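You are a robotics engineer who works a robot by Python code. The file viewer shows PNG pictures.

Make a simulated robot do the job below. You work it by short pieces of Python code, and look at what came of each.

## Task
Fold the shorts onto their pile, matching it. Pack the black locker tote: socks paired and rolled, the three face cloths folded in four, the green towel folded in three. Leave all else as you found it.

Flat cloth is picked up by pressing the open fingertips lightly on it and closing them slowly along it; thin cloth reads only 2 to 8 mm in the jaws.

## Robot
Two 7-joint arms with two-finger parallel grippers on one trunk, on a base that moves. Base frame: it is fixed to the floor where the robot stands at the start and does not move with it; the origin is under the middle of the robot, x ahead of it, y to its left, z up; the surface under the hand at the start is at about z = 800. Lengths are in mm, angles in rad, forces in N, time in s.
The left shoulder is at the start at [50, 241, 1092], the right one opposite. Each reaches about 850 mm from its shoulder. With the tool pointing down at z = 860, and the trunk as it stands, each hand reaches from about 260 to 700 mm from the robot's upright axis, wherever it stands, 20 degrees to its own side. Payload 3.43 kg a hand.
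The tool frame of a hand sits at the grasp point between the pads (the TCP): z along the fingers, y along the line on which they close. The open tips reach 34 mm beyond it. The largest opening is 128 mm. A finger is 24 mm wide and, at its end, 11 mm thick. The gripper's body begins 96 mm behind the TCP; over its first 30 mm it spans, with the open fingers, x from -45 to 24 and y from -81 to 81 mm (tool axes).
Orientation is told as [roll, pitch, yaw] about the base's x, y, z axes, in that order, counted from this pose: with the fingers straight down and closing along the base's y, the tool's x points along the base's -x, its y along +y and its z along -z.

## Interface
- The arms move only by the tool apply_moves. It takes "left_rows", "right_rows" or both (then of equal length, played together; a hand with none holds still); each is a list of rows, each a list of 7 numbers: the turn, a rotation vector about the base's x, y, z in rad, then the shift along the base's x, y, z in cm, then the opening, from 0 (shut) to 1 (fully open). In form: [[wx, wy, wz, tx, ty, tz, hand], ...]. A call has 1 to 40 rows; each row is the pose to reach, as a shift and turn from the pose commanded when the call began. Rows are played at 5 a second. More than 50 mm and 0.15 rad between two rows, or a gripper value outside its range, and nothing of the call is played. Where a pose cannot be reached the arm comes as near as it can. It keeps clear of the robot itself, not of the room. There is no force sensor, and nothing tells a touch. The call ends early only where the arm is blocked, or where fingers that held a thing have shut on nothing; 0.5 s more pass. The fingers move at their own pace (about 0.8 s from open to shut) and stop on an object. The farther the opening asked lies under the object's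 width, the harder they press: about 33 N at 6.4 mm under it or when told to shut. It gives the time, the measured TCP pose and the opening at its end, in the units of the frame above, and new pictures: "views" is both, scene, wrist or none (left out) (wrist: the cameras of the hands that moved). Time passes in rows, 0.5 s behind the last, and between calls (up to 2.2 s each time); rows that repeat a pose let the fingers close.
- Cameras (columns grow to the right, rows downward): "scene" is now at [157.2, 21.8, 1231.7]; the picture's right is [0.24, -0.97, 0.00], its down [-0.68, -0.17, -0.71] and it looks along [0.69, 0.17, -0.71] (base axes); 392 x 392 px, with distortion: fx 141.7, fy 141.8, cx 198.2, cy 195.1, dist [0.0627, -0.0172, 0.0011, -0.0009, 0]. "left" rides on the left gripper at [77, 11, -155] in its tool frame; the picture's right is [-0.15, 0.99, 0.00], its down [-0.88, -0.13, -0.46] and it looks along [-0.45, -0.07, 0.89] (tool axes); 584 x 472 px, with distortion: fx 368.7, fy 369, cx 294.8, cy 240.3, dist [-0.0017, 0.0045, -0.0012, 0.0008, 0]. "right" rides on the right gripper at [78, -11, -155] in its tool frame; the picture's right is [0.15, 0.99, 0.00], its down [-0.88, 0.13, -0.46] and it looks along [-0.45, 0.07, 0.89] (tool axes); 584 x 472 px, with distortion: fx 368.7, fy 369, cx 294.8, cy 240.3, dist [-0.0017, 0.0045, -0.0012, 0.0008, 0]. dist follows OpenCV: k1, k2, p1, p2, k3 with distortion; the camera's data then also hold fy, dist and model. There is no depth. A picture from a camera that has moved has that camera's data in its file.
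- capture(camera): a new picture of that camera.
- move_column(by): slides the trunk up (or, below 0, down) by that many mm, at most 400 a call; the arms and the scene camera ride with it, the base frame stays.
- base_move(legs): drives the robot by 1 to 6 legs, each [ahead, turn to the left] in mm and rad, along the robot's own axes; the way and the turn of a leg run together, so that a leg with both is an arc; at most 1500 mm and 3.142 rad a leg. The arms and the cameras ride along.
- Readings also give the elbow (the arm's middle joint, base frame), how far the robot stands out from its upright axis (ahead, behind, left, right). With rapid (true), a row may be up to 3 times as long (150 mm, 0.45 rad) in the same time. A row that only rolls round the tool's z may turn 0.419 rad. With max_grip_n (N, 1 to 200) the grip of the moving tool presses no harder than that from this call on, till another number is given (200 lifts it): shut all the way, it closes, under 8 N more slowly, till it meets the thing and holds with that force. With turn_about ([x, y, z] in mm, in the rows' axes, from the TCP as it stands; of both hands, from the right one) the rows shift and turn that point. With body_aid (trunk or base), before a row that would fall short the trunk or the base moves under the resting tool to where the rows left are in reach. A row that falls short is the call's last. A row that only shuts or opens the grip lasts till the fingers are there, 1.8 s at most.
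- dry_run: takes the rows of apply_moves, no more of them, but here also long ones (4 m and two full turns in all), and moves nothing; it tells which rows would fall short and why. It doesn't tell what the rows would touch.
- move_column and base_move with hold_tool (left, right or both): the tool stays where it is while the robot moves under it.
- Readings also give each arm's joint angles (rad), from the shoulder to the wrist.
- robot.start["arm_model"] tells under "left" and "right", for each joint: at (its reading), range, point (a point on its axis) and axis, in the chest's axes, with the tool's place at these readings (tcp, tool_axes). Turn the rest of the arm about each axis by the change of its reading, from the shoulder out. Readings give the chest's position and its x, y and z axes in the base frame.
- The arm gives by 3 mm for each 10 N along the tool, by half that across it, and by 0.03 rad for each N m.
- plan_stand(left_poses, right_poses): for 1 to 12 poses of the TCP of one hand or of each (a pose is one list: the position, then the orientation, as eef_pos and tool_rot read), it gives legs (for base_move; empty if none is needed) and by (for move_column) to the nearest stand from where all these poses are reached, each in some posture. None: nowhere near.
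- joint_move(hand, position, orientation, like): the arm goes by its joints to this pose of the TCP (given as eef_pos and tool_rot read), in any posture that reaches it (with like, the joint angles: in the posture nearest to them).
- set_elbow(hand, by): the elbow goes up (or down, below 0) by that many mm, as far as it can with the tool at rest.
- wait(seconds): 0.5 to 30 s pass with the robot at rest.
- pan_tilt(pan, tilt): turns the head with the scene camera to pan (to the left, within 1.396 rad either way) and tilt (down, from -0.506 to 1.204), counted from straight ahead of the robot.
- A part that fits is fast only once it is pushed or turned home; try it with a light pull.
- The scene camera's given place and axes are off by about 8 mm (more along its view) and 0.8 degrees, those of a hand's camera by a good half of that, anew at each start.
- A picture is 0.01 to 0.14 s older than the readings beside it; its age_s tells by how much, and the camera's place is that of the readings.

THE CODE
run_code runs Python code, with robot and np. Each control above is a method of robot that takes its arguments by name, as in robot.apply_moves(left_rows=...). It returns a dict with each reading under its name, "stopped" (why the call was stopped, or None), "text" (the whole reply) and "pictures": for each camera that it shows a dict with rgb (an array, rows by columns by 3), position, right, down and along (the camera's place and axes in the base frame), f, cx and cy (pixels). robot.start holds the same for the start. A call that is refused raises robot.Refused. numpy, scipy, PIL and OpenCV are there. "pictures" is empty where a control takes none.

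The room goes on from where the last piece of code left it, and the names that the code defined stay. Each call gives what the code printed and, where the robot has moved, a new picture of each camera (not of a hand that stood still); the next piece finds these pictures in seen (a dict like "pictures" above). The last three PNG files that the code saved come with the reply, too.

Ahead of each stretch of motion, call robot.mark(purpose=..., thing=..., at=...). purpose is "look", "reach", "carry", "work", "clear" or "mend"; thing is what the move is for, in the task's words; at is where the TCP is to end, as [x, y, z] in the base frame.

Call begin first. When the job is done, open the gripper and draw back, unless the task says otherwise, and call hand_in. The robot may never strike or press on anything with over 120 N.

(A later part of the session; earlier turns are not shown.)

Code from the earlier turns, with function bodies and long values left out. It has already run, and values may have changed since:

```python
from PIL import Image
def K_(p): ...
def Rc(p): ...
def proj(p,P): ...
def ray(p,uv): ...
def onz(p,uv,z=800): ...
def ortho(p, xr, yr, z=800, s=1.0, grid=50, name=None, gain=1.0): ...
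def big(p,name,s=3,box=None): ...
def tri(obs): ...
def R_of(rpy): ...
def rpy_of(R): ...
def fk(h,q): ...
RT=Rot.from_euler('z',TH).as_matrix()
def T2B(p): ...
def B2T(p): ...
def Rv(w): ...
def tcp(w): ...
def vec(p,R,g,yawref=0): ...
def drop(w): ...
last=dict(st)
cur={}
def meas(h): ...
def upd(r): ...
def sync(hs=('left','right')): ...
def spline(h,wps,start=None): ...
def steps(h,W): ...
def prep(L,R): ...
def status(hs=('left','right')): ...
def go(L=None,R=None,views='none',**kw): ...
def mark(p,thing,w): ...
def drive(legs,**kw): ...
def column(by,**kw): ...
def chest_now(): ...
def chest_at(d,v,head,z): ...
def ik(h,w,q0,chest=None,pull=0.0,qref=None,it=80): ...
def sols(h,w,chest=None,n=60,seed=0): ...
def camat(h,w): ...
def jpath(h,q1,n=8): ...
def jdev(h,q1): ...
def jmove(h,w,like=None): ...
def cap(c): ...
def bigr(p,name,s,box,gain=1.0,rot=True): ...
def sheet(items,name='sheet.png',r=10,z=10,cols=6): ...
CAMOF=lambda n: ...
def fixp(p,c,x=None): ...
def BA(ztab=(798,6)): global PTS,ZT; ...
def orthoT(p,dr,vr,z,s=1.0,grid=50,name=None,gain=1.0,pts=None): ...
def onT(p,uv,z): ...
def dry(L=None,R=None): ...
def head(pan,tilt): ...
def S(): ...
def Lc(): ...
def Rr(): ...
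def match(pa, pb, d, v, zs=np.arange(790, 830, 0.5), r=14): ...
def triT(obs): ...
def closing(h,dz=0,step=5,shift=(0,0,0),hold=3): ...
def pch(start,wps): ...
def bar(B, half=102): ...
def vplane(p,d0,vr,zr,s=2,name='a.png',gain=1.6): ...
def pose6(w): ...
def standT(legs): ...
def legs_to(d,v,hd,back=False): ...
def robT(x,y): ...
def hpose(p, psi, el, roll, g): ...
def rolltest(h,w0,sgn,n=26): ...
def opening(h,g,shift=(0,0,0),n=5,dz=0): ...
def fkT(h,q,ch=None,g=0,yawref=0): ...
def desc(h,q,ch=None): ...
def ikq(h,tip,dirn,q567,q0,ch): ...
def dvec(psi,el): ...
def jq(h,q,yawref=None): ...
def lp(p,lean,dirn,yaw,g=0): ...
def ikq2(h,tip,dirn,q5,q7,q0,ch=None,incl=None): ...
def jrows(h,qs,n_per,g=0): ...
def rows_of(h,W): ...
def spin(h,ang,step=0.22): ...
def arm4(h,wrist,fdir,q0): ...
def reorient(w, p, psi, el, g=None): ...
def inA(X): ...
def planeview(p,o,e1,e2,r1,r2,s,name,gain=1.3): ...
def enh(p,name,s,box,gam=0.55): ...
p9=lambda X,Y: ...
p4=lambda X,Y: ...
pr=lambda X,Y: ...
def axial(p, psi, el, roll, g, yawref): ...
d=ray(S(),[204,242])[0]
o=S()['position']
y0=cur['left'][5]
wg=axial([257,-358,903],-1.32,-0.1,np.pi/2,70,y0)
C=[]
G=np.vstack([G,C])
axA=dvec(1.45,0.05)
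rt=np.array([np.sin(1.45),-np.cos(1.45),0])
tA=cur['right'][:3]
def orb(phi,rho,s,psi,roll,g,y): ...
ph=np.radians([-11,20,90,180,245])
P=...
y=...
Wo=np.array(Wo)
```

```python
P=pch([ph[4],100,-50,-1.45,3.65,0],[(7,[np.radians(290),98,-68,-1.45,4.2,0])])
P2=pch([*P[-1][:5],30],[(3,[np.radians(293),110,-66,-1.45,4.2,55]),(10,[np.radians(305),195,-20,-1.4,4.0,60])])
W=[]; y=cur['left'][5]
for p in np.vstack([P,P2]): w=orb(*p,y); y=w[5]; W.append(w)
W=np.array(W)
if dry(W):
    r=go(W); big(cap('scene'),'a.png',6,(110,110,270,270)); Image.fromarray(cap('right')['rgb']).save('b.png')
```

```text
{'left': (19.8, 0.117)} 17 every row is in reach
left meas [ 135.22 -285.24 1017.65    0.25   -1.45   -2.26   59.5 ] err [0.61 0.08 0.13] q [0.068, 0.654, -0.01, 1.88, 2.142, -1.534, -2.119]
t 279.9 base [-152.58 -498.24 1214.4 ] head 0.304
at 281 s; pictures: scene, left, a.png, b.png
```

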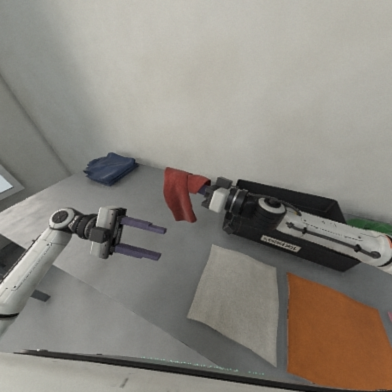

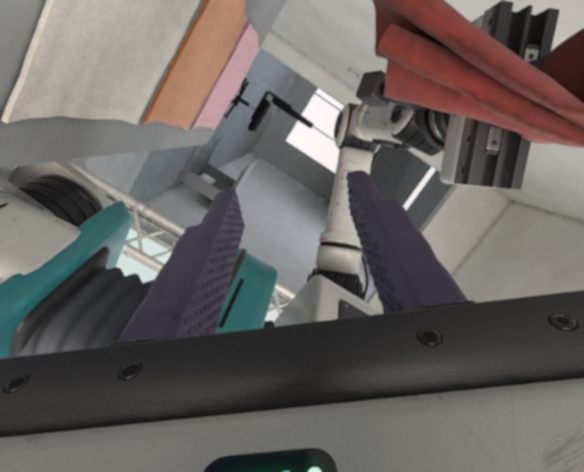

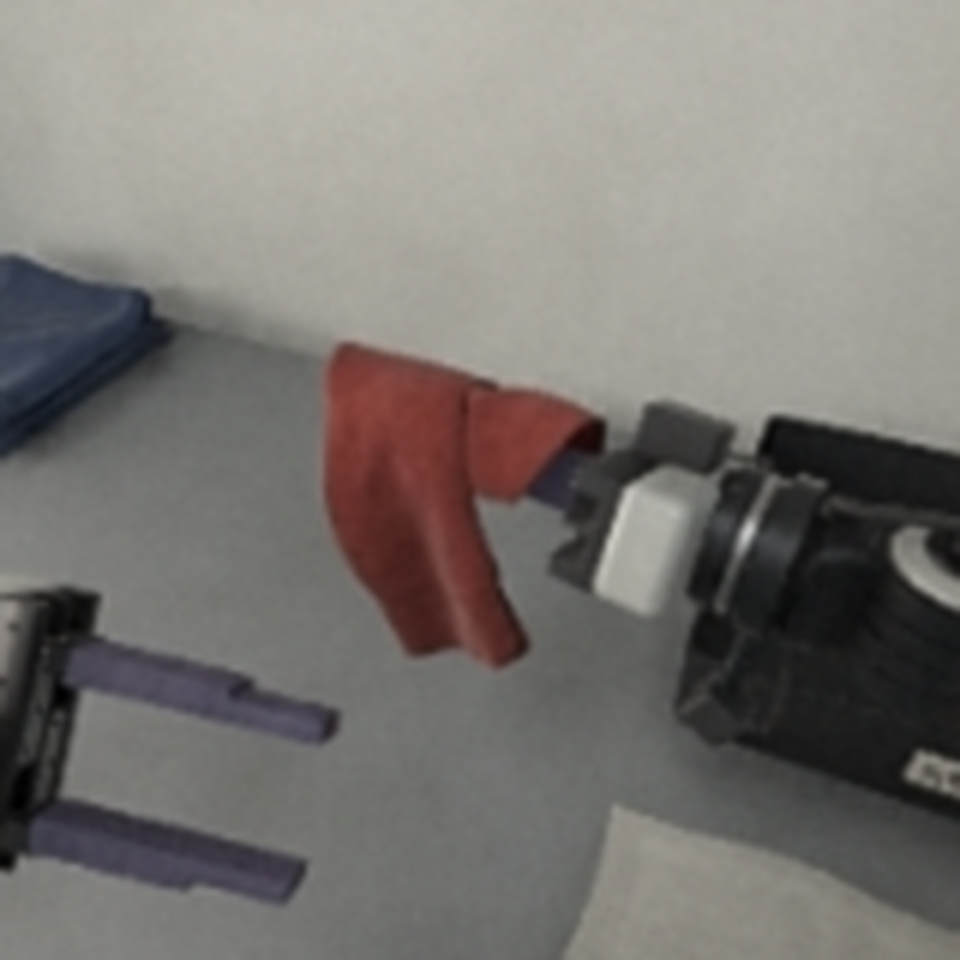

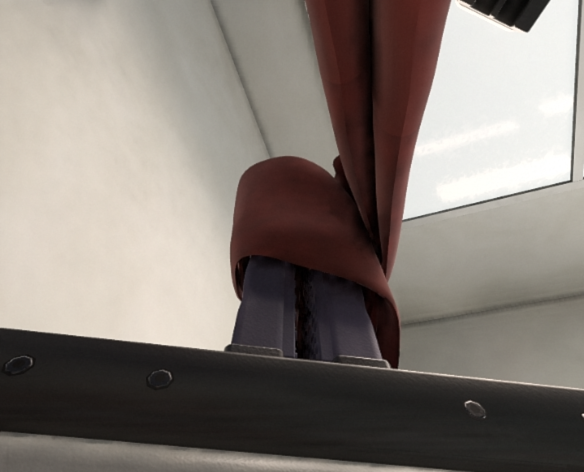

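```python
y0=cur['right'][5]
P=pch([1.45,0.05,-1.1,290,-245,1130],[(7,[1.35,0.3,-0.6,320,-270,1130]),(34,[1.3,0.27,1.85,390,-330,1080])])
R=[];y=y0
for p in P: w=axial(p[3:],p[0],p[1],p[2],0,y); y=w[5]; R.append(w)
R=np.array(R)
print(cur['left'])
L=spline('left',[(10,[130,-180,1060,0.2,-0.9,-2.0,60]),(26,[230,-120,1050,0.25,-0.3,-1.57,70])])
if dry(L,R):
    mark('work','the socks',R[-1]); r=go(L,R); big(cap('scene'),'a.png',6,(130,110,290,270))
```

```text
[ 134.61 -285.32 1017.52    0.25   -1.45   -2.26   60.  ]
{'left': (16.1, 0.08), 'right': (6.9, 0.121)} 34 right hand would fall short: row 28, 29, 30, 31, 32, 33, 34 (row 28: joint 7 at its end (1 is at the shoulder); short by 2.0 mm and 0.052 rad; another posture of the arm reaches the last pose; with body_aid the robot looks for a place from which the rows are in reach)
at 283 s; pictures: scene
```

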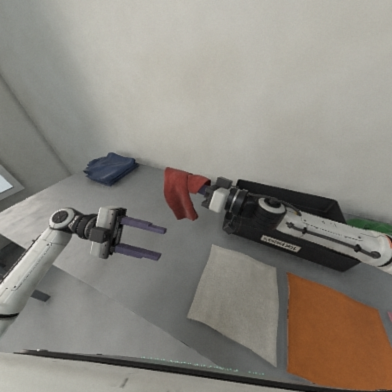

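```python
robot.mark(purpose='work',thing='the socks',at=[round(float(x),1) for x in tcp(R[-1])])
r=robot.set_elbow(hand='right',by=-110); upd(r); status(['right'])
if dry(L,R):
    r=go(L,R); big(cap('scene'),'a.png',6,(130,110,290,270))
```

```text
right meas [ 289.45 -244.86 1130.02    0.19    1.61   -5.31    5.  ] err [ 0.66  0.46 -0.35] q [0.644, 0.454, -0.803, 1.988, 1.147, -0.422, 0.209]
t 285.6 base [-152.48 -498.25 1215.5 ] head 0.304
{'left': (16.1, 0.08), 'right': (6.9, 0.121)} 34 every row is in reach
left meas [ 229.86 -119.78 1050.37    0.25   -0.3    -1.57   69.4 ] err [-0.14  0.22  0.37] q [1.101, 0.946, -0.649, 1.792, 1.59, -1.789, -1.127]
right meas [ 389.88 -330.5  1079.57    0.49    1.77   -8.4     4.7 ] err [-0.12 -0.5  -0.43] q [0.412, 0.51, -0.613, 1.716, 2.477, -0.379, 1.681]
t 292.9 base [-152.58 -498.24 1214.5 ] head 0.304
at 293 s; pictures: scene, right, left, a.png
```

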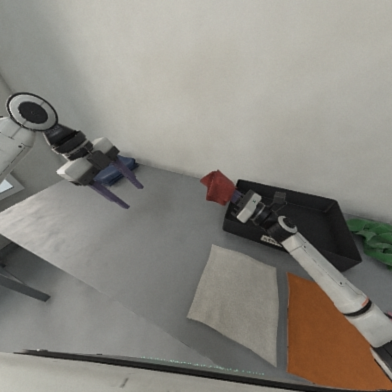

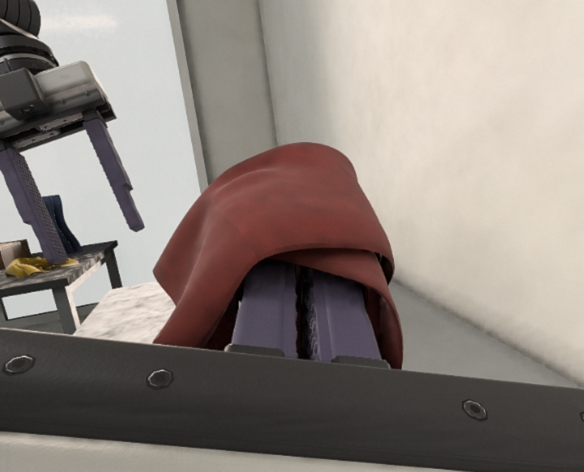

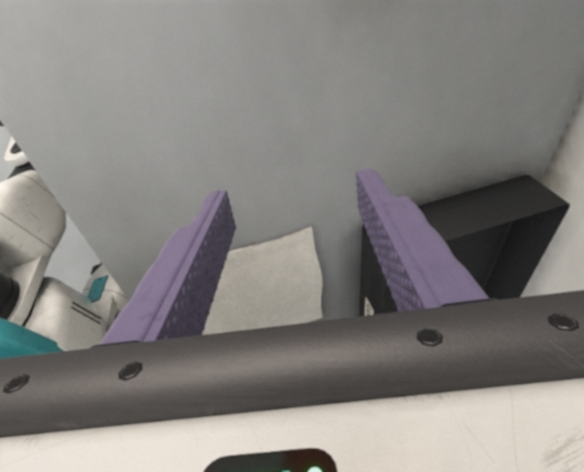

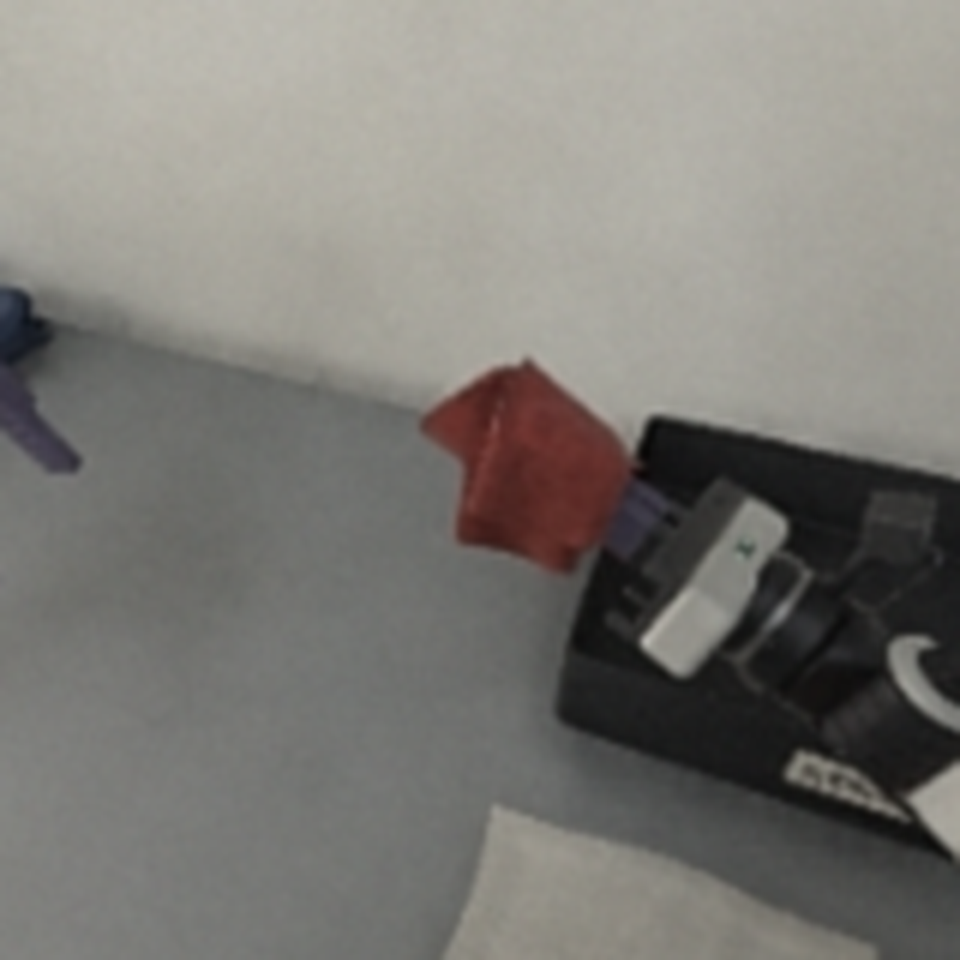

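```python
mark('carry','the socks',axial([490,-445,826],1.57,-0.52,1.6,0,0))
r=drive([[0,-0.185]]); r=column(-90)
y0=cur['right'][5]
a1=axial([505,-440,950],1.5,-0.3,1.7,0,y0); a2=axial([512,-447,860],1.57,-0.52,1.6,0,a1[5]); a3=axial([492,-447,826],1.57,-0.52,1.6,0,a1[5])
R=spline('right',[(9,a1),(15,a2),(19,a3)])
axA=dvec(1.57,-0.52); upA=np.array([0,np.sin(0.52),np.cos(0.52)])
Sp=a3[:3]-106*axA+19*upA
l2=np.array([*Sp,0.28,-0.5,-1.57,0]); l1=l2.copy(); l1[:3]+=70*upA+[-20,0,0]
L=spline('left',[(8,[330,-270,1030,0.28,-0.4,-1.57,30]),(19,l1),(25,l2)])
print(Sp); dry(L,R)
```

```text
left meas [ 293.2  -196.72 1050.28    0.18   -0.34   -1.75   69.4 ] err [0. 0. 0.] q [1.107, 0.941, -0.654, 1.794, 1.583, -1.794, -1.122]
right meas [ 411.65 -433.18 1079.55    0.81    1.65   -8.59    4.7 ] err [0. 0. 0.] q [0.414, 0.51, -0.611, 1.714, 2.477, -0.38, 1.682]
t 294.4 base [-152.74 -497.73 1214.5 ] head 0.118
left meas [ 293.56 -197.36  961.09    0.18   -0.34   -1.76   69.4 ] err [0. 0. 0.] q [1.112, 0.942, -0.656, 1.792, 1.587, -1.794, -1.122]
right meas [ 411.77 -433.89  990.19    0.81    1.65   -8.59    4.7 ] err [0. 0. 0.] q [0.415, 0.511, -0.613, 1.716, 2.477, -0.38, 1.682]
t 296.3 base [-152.68 -498.23 1124.3 ] head 0.118
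[ 491.93 -529.55  895.16]
{'left': (31.1, 0.038), 'right': (17.0, 0.106)} 25 every row is in reach
at 296 s; pictures: scene, right, left
```

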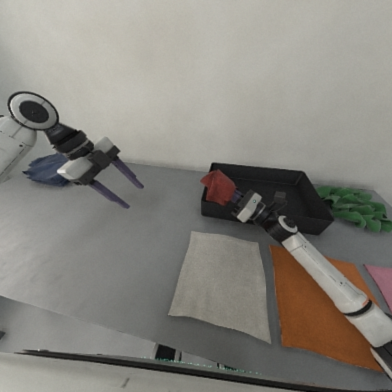

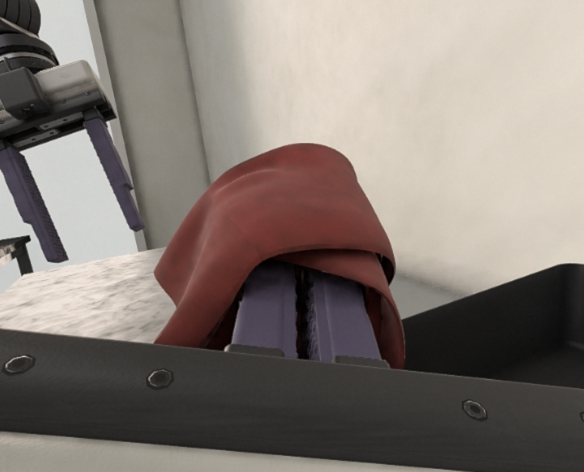

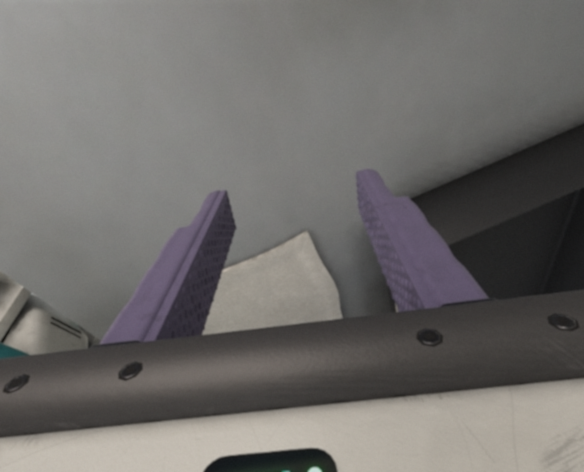

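```python
status()
print(len(L),len(R))
np.set_printoptions(precision=2,suppress=True,linewidth=160)
for i in range(len(L)):
    print(i,np.array(L[i]), np.array(R[min(i,len(R)-1)]))
import inspect
ps=fixp(cap('scene'),'scene'); big(ps,'s.png',2.5)
pl=fixp(cap('left'),'left'); big(pl,'l.png',1.5)
pr=fixp(cap('right'),'right'); big(pr,'r.png',1.5)
```

```text
left meas [ 293.56 -197.36  961.09    0.18   -0.34   -1.76   69.4 ] err [0. 0. 0.] q [1.112, 0.942, -0.656, 1.792, 1.587, -1.794, -1.122]
right meas [ 411.77 -433.89  990.19    0.81    1.65   -8.59    4.7 ] err [0. 0. 0.] q [0.415, 0.511, -0.613, 1.716, 2.477, -0.38, 1.682]
t 296.3 base [-152.68 -498.23 1124.3 ] head 0.118
25 19
0 [ 294.41 -199.14  964.05    0.19   -0.34   -1.75   68.67] [ 414.77 -434.02  989.52    0.79    1.64   -8.57    0.  ]
1 [ 296.79 -204.09  971.86    0.2    -0.34   -1.73   65.09] [ 422.84 -434.36  987.59    0.73    1.62   -8.53    0.  ]
2 [ 300.47 -211.68  982.89    0.21   -0.35   -1.7    59.86] [ 434.61 -434.9   984.53    0.64    1.58   -8.47    0.  ]
3 [ 305.21 -221.36  995.54    0.23   -0.36   -1.66   53.58] [ 448.68 -435.58  980.48    0.53    1.53   -8.4     0.  ]
4 [ 310.77 -232.58 1008.2     0.25   -0.37   -1.63   46.86] [ 463.66 -436.38  975.58    0.42    1.48   -8.32    0.  ]
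5 [ 316.92 -244.79 1019.23    0.27   -0.38   -1.6    40.28] [ 478.17 -437.25  969.94    0.31    1.42   -8.24    0.  ]
6 [ 323.41 -257.44 1027.04    0.28   -0.39   -1.58   34.46] [ 490.82 -438.17  963.71    0.21    1.36   -8.17    0.  ]
7 [ 330.   -270.   1030.      0.28   -0.4    -1.57   30.  ] [ 500.23 -439.1   957.02    0.13    1.31   -8.1     0.  ]
8 [ 338.32 -284.71 1028.96    0.28   -0.41   -1.57   26.34] [ 505.   -440.    950.      0.09    1.27   -8.05    0.  ]
9 [ 349.67 -303.54 1026.      0.28   -0.42   -1.57   22.59] [ 506.9  -441.12  939.85    0.07    1.22   -8.02    0.  ]
10 [ 363.35 -325.49 1021.38    0.28   -0.43   -1.57   18.83] [ 508.58 -442.59  925.06    0.05    1.18   -7.98    0.  ]
11 [ 378.66 -349.58 1015.37    0.28   -0.44   -1.57   15.18] [ 509.99 -444.15  907.64    0.03    1.13   -7.94    0.  ]
12 [ 394.87 -374.82 1008.22    0.28   -0.46   -1.57   11.71] [ 511.07 -445.57  889.63    0.01    1.09   -7.91    0.  ]
13 [ 411.3  -400.2  1000.19    0.28   -0.47   -1.57    8.52] [ 511.76 -446.6   873.07    0.      1.06   -7.89    0.  ]
14 [ 427.24 -424.75  991.54    0.28   -0.48   -1.57    5.7 ] [ 512.   -447.    860.      0.      1.05   -7.88    0.  ]
15 [ 441.98 -447.48  982.53    0.28   -0.49   -1.57    3.34] [ 508.88 -447.    848.69    0.      1.05   -7.88    0.  ]
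16 [ 454.81 -467.38  973.41    0.28   -0.49   -1.57    1.55] [ 502.   -447.    837.67    0.      1.05   -7.88    0.  ]
17 [ 465.02 -483.47  964.45    0.28   -0.5    -1.57    0.4 ] [ 495.12 -447.    829.31    0.      1.05   -7.88    0.  ]
18 [ 471.93 -494.77  955.91    0.28   -0.5    -1.57    0.  ] [ 492.   -447.    826.      0.      1.05   -7.88    0.  ]
19 [ 476.89 -503.29  945.67    0.28   -0.5    -1.57    0.  ] [ 492.   -447.    826.      0.      1.05   -7.88    0.  ]
20 [ 481.56 -511.4   932.82    0.28   -0.5    -1.57    0.  ] [ 492.   -447.    826.      0.      1.05   -7.88    0.  ]
21 [ 485.68 -518.58  919.34    0.28   -0.5    -1.57    0.  ] [ 492.   -447.    826.      0.      1.05   -7.88    0.  ]
22 [ 488.97 -524.34  907.24    0.28   -0.5    -1.57    0.  ] [ 492.   -447.    826.      0.      1.05   -7.88    0.  ]
23 [ 491.14 -528.16  898.51    0.28   -0.5    -1.57    0.  ] [ 492.   -447.    826.      0.      1.05   -7.88    0.  ]
24 [ 491.93 -529.55  895.16    0.28   -0.5    -1.57    0.  ] [ 492.   -447.    826.      0.      1.05   -7.88    0.  ]
at 296 s; pictures: s.png, l.png, r.png
```

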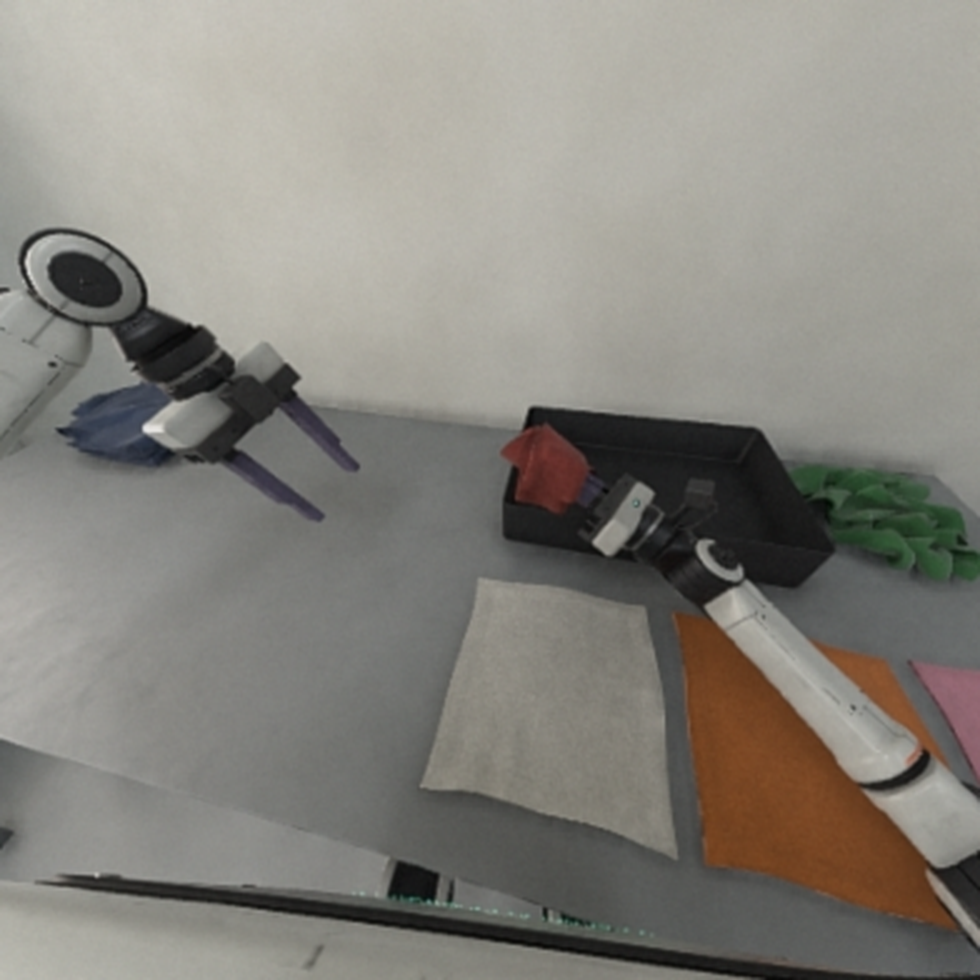

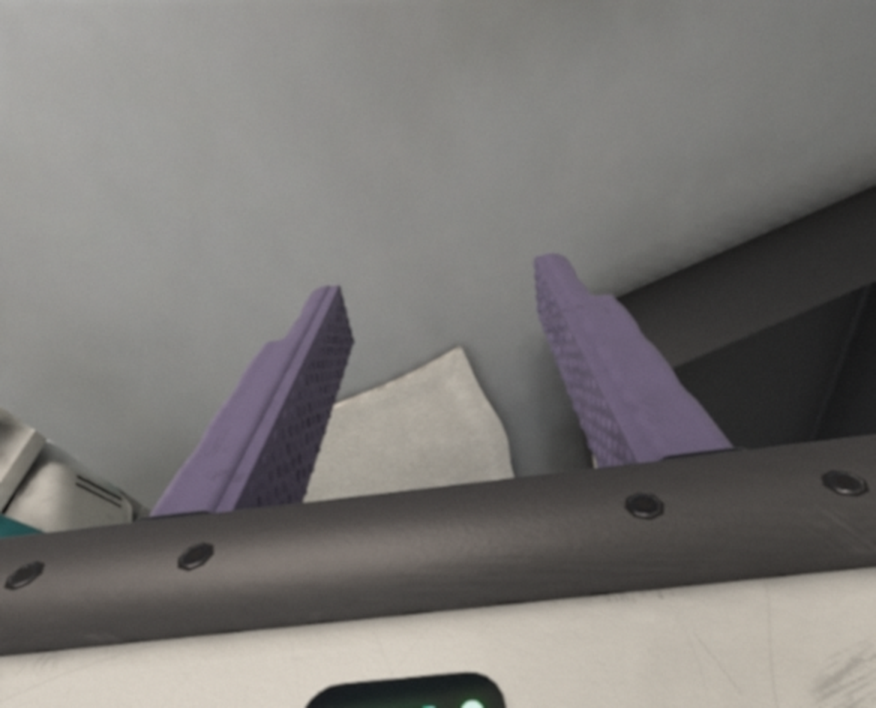

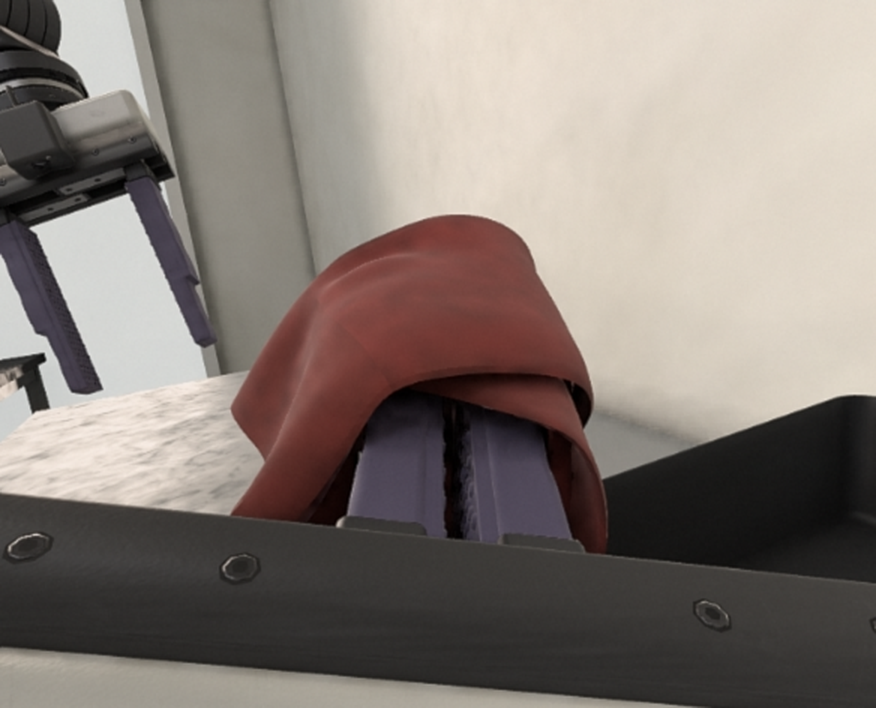

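```python
mark('carry','rolled socks',R[-1])
r=go(L[:19],R)
print(last['right_elbow'] if 'right_elbow' in last else [k for k in last.keys()])
```

```text
left meas [ 471.49 -494.99  955.      0.28   -0.5    -1.57    0.  ] err [-0.43 -0.22 -0.9 ] q [1.367, 0.089, -0.937, 1.063, 1.257, -1.44, -0.86]
right meas [ 492.1  -447.38  825.38    0.      1.05   -7.89    4.7 ] err [ 0.1  -0.38 -0.62] q [1.161, 0.314, -1.138, 0.637, 2.168, -1.162, 1.67]
t 300.7 base [-152.57 -498.14 1124.  ] head 0.118
[724.0, -758.0, 1012.0]
at 301 s; pictures: scene, right, left
```

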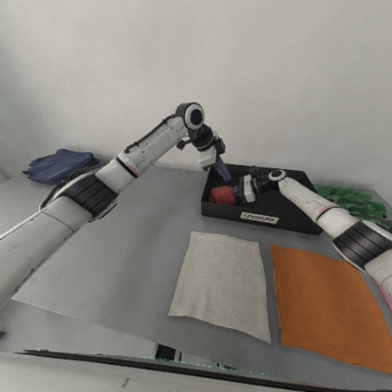

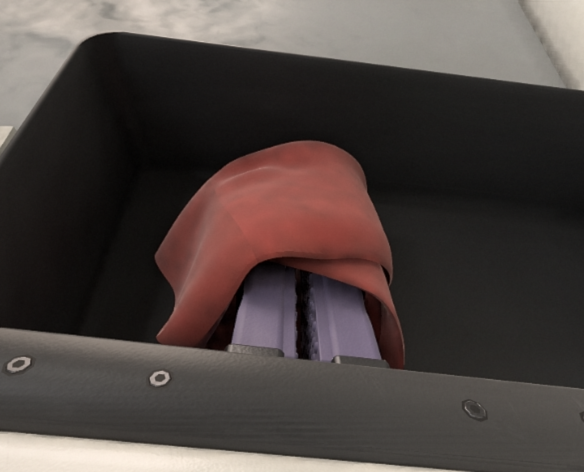

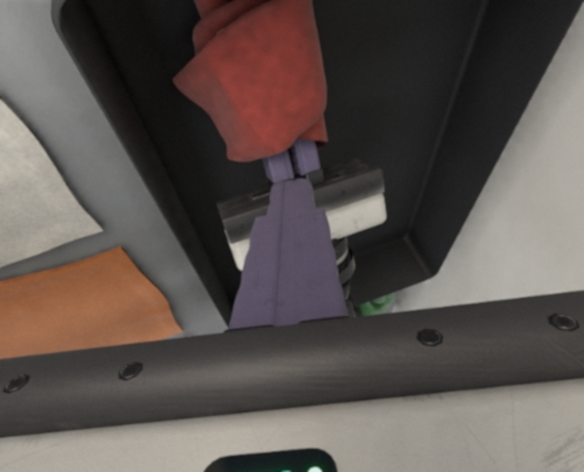

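```python
pl=Lc(); pr=Rr()
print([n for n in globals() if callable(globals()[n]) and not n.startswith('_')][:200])
big(pl,'l.png',3,(150,0,420,260))
big(S(),'s.png',6,(170,130,320,240))
print(l2, axA)
```

```text
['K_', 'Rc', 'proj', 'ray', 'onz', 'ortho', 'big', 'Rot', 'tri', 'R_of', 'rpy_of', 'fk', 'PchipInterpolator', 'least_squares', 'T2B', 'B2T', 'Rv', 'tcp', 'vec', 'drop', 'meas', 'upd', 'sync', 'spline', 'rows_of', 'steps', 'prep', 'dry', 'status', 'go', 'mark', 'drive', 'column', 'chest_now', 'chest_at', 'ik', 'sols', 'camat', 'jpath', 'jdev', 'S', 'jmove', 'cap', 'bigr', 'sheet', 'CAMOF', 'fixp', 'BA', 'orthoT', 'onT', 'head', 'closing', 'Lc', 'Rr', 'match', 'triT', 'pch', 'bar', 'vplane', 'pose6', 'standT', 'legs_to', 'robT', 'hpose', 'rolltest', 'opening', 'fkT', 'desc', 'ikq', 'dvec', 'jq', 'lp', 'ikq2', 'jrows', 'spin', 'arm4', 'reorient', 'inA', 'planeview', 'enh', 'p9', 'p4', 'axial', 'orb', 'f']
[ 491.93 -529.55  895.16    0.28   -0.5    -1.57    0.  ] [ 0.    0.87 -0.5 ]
at 301 s; pictures: l.png, s.png
```

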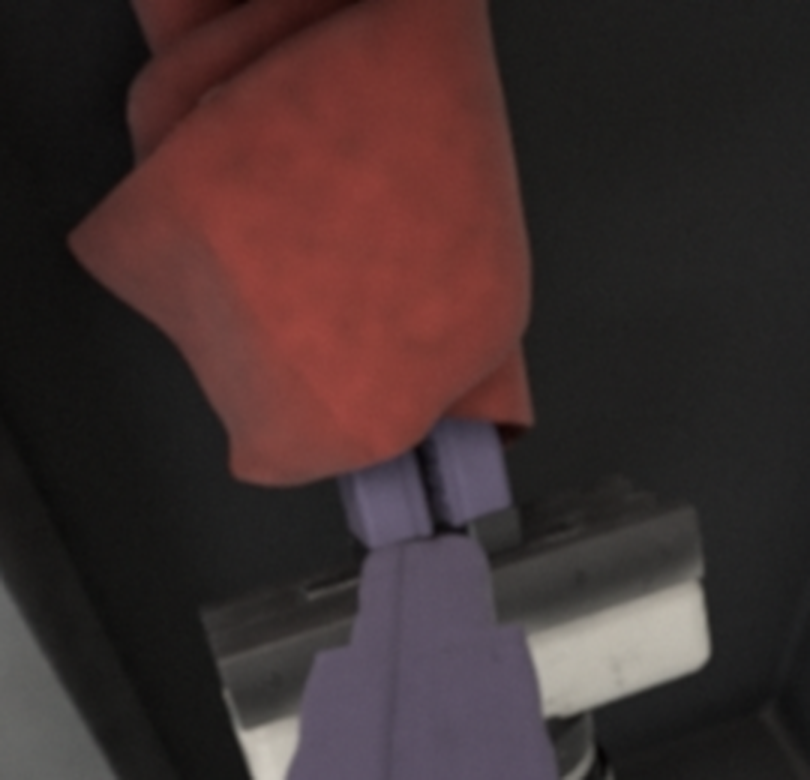

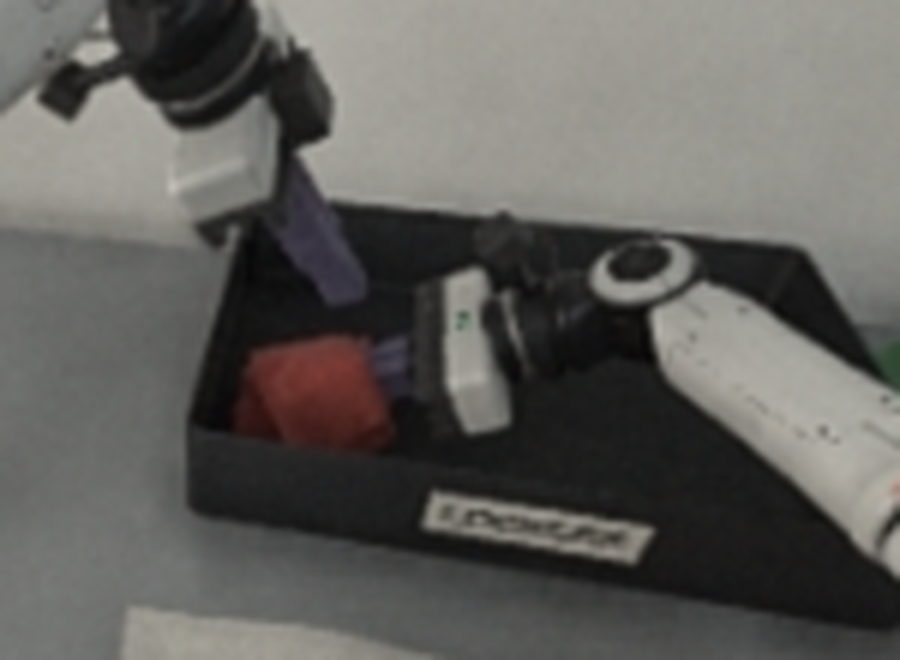

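```python
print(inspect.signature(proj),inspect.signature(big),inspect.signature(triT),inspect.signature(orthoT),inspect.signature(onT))
tip=cur['right'][:3]
up=np.cross(axA,[1,0,0]); up=up if up[2]>0 else -up
print(up)
for s in [0,-60,-80,-95,-106,-120,-130]:
    for hh in [12,19]:
        P=tip+axA*s+up*hh
        print(s,hh,P,proj(pl,T2B(P)),proj(pr,T2B(P)))
print(proj(pl,T2B(l2[:3])))
```

```text
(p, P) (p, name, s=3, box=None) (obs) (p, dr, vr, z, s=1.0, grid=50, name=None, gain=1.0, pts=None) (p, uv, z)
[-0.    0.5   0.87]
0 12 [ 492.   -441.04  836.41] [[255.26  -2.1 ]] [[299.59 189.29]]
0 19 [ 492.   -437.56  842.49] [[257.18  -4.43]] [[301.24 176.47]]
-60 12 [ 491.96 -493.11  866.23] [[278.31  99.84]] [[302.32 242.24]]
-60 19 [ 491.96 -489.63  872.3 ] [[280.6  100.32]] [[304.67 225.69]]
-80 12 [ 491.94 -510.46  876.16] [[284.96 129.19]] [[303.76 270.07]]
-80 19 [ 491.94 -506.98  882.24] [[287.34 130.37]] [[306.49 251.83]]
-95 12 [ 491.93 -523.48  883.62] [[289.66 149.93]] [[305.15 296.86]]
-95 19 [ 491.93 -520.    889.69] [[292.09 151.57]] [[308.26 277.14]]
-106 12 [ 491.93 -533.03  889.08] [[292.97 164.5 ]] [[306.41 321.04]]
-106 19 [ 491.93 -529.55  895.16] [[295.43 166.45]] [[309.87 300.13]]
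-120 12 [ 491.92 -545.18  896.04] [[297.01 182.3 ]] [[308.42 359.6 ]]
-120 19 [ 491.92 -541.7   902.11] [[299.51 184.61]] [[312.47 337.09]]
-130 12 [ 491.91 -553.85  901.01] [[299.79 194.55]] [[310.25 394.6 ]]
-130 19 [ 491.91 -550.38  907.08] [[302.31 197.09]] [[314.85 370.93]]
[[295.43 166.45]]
at 301 s; pictures: none, as the robot has not moved
```

```python
mark('reach','rolled socks',L[-1])
r=go(L[19:],None)
big(fixp(cap('left'),'left'),'l.png',3,(150,60,420,320))
big(fixp(cap('scene'),'scene'),'s.png',6,(170,130,320,240))
big(fixp(cap('right'),'right'),'r.png',1.5)
```

```text
left meas [ 491.12 -529.2   894.      0.28   -0.5    -1.57    0.  ] err [-0.81  0.35 -1.15] q [1.312, -0.035, -0.976, 0.867, 1.203, -1.307, -0.948]
t 302.5 base [-152.57 -498.14 1124.  ] head 0.118
at 302 s; pictures: scene, left, l.png, s.png, r.png
```

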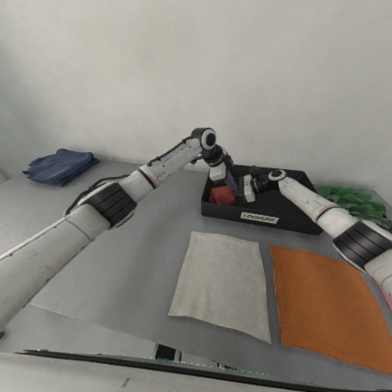

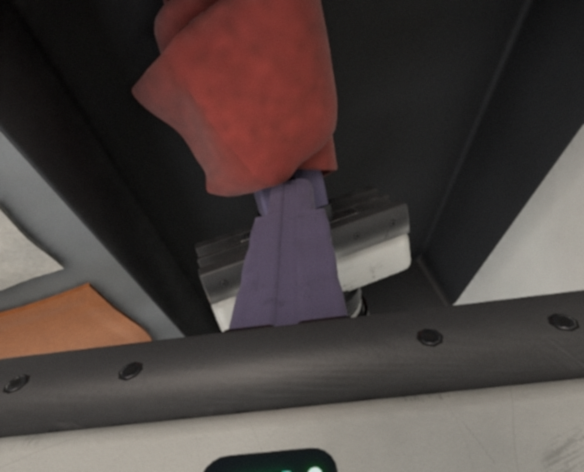

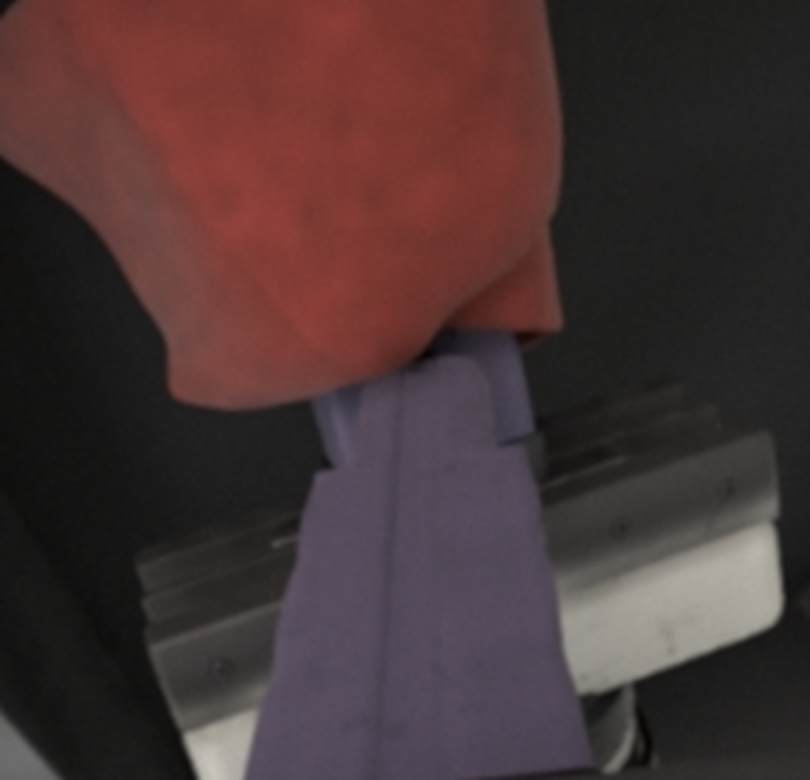

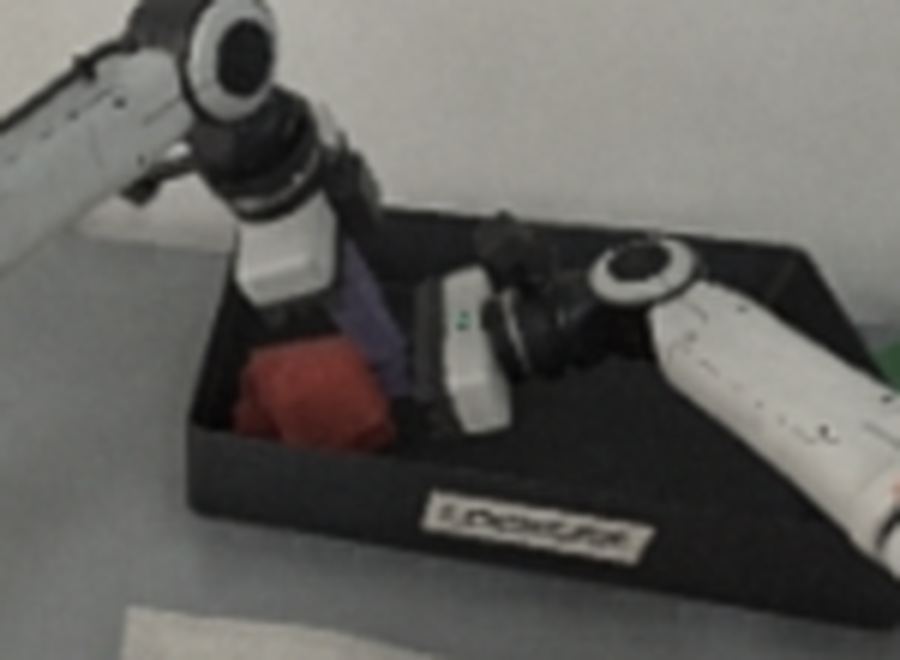

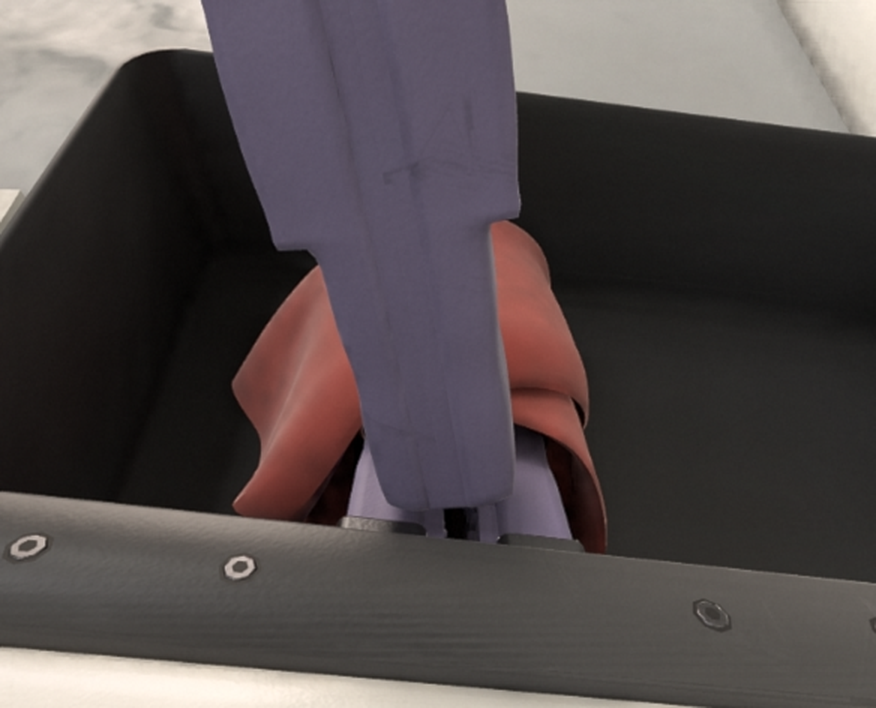

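```python
w0=cur['right'].copy()
w1=w0.copy(); w1[6]=14
w2=w1.copy(); w2[:3]-=axA*62
R=np.vstack([[w1]*3,spline('right',[(8,w2)],start=w1)])
if dry(None,R):
    mark('clear','rolled socks',R[-1])
    r=go(None,R)
    big(fixp(cap('left'),'left'),'l.png',1.5)
    big(fixp(cap('scene'),'scene'),'s.png',6,(170,130,320,240))
```

```text
{'right': (11.4, 0.0)} 11 every row is in reach
right meas [ 491.42 -499.71  854.92    0.      1.05   -7.89   13.  ] err [-0.54  1.09 -1.89] q [1.169, 0.456, -1.103, 0.759, 2.166, -1.227, 1.716]
t 305.2 base [-152.58 -498.24 1124.  ] head 0.118
at 306 s; pictures: scene, right, l.png, s.png
```

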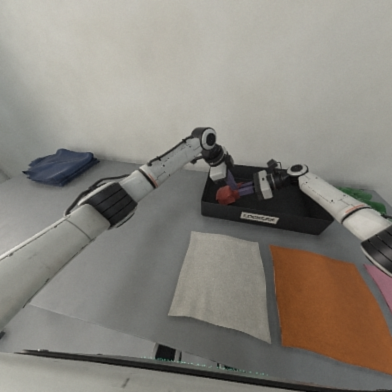

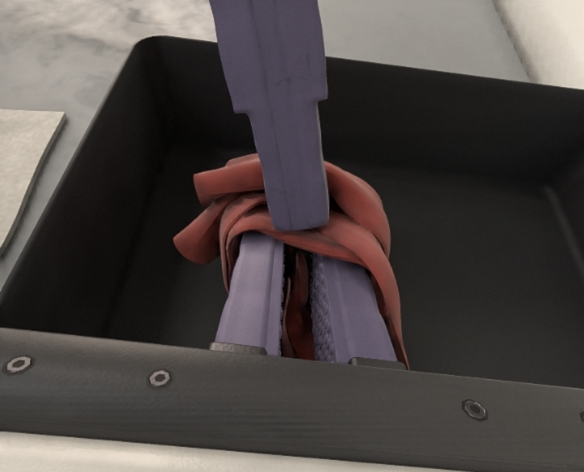

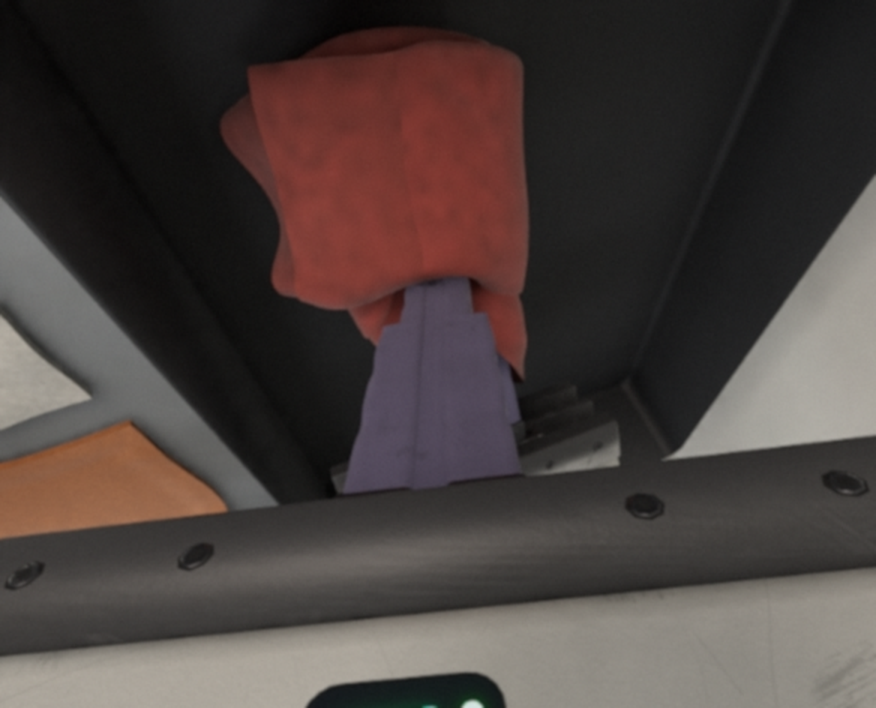

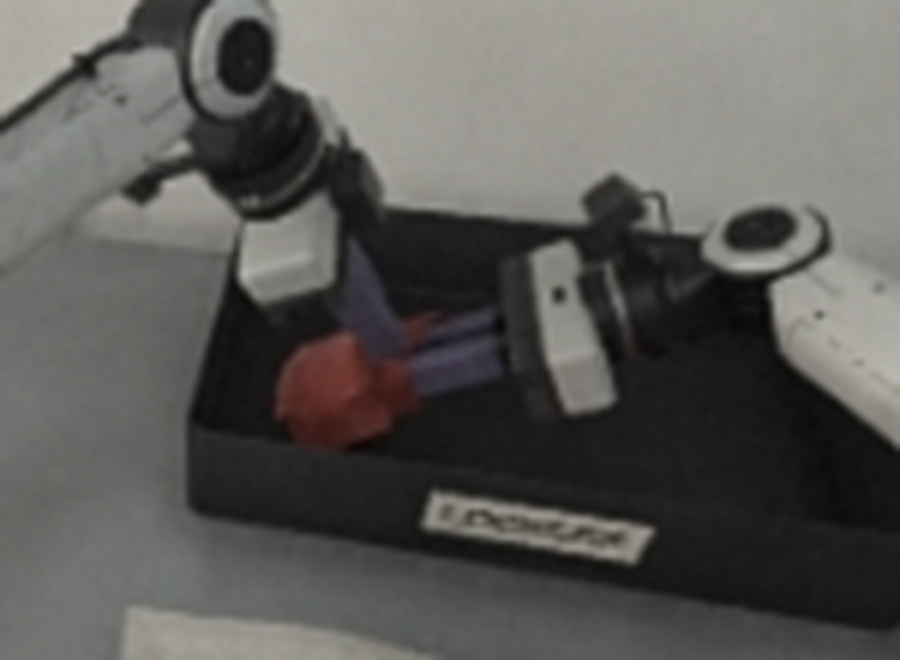

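```python
pl=Lc(); pr=Rr()
big(pr,'r.png',3.5,(150,120,430,390))
big(pl,'l.png',3,(130,0,420,330))
tip=meas('right')[:3]
for s in [0,-20,-40,-60,-80,-95,-106]:
    P=tip+axA*s+up*12
    print(s,P,proj(pl,T2B(P)),proj(pr,T2B(P)),proj(S(),T2B(P)))
```

```text
0 [ 491.42 -493.75  865.33] [[268.13 112.71]] [[300.05 190.68]] [[224.79 191.38]]
-20 [ 491.41 -511.1   875.27] [[277.41 151.  ]] [[300.8  204.93]] [[229.06 190.22]]
-40 [ 491.39 -528.46  885.21] [[285.89 185.97]] [[301.71 222.36]] [[233.47 189.01]]
-60 [ 491.38 -545.82  895.14] [[293.67 218.02]] [[302.85 244.17]] [[238.03 187.76]]
-80 [ 491.36 -563.17  905.08] [[300.84 247.51]] [[304.32 272.25]] [[242.74 186.47]]
-95 [ 491.35 -576.19  912.53] [[305.85 268.12]] [[305.74 299.25]] [[246.39 185.48]]
-106 [ 491.35 -585.74  918.  ] [[309.34 282.49]] [[307.02 323.59]] [[249.13 184.73]]
at 306 s; pictures: r.png, l.png
```

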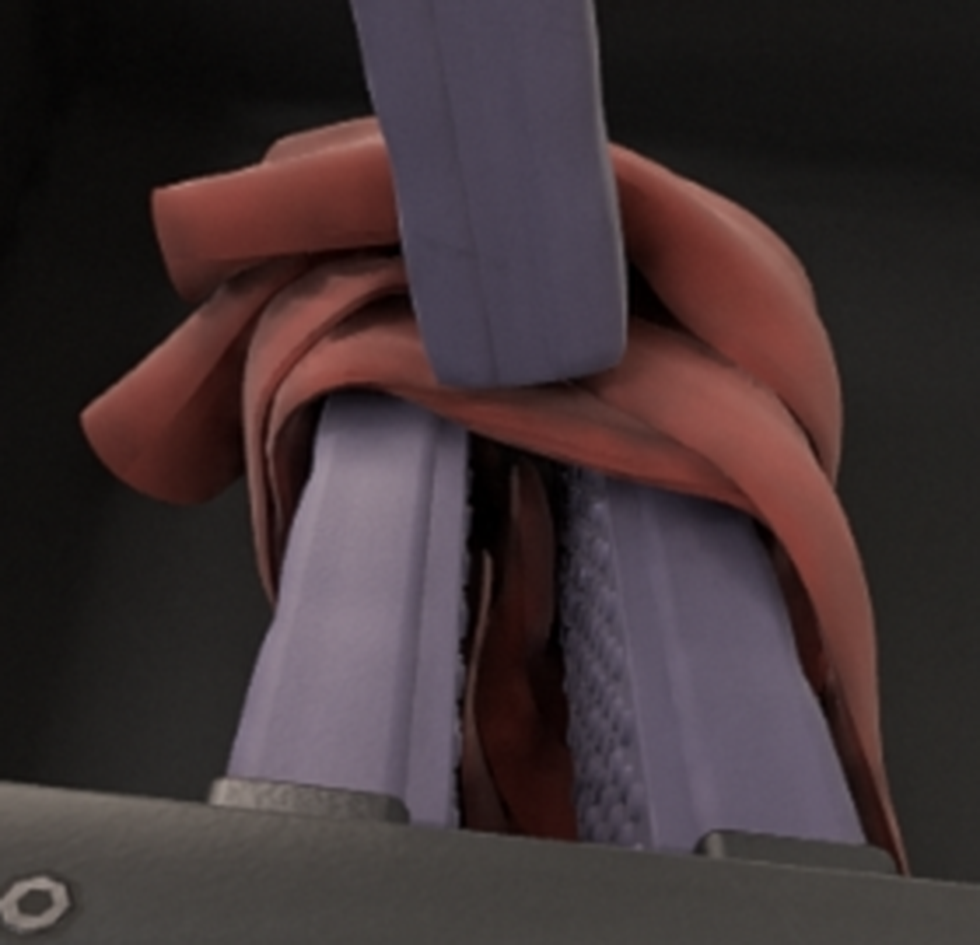

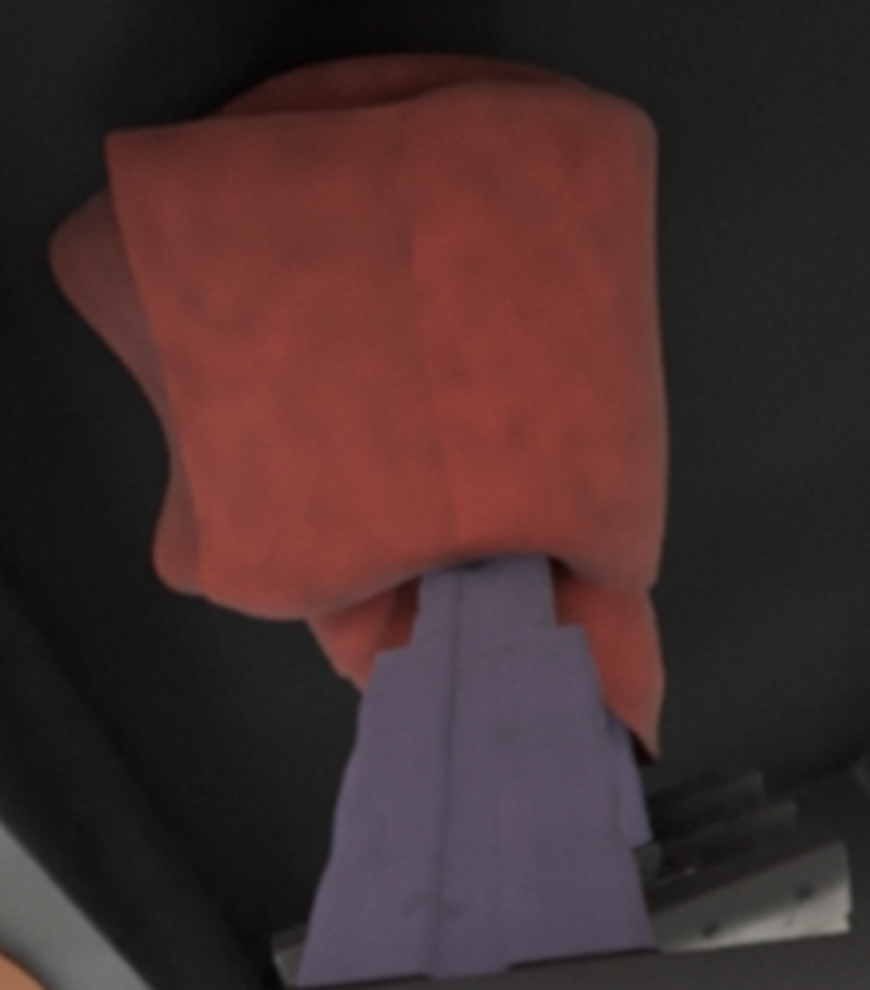

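```python
tip=meas('right')[:3]
def sp(s,h,ld): return np.array([*(tip+axA*s+up*h),ld,-0.5,-1.57,0])
print((meas('left')[:3]-tip)@axA,(meas('left')[:3]-tip)@up)
L=spline('left',[(2,sp(-48,31,0.24)),(5,sp(-72,31,0.15)),(8,sp(-76,16.8,0.12))])
L[:,0]+=np.linspace(0,3,len(L))
if dry(L,None):
    mark('work','rolled socks',L[-1])
    r=go(L,None)
    print((meas('left')[:3]-tip)@axA,(meas('left')[:3]-tip)@up)
    big(fixp(cap('right'),'right'),'r.png',3.5,(150,120,430,390))
```

```text
-47.78259289055521 20.01923502332691
{'left': (10.3, 0.034)} 8 left hand would fall short: row 6, 7, 8 (row 6: the arm is stretched; short by 3.0 mm and 0.017 rad; no clear posture reaches the last pose from here; it does with the base 100.0 mm ahead and 0.0 to the left; it does with the tool turned by [0.017, -0.227, 0.122] rad about the base axes; with body_aid the robot looks for a place from which the rows are in reach)
at 309 s; pictures: scene
```

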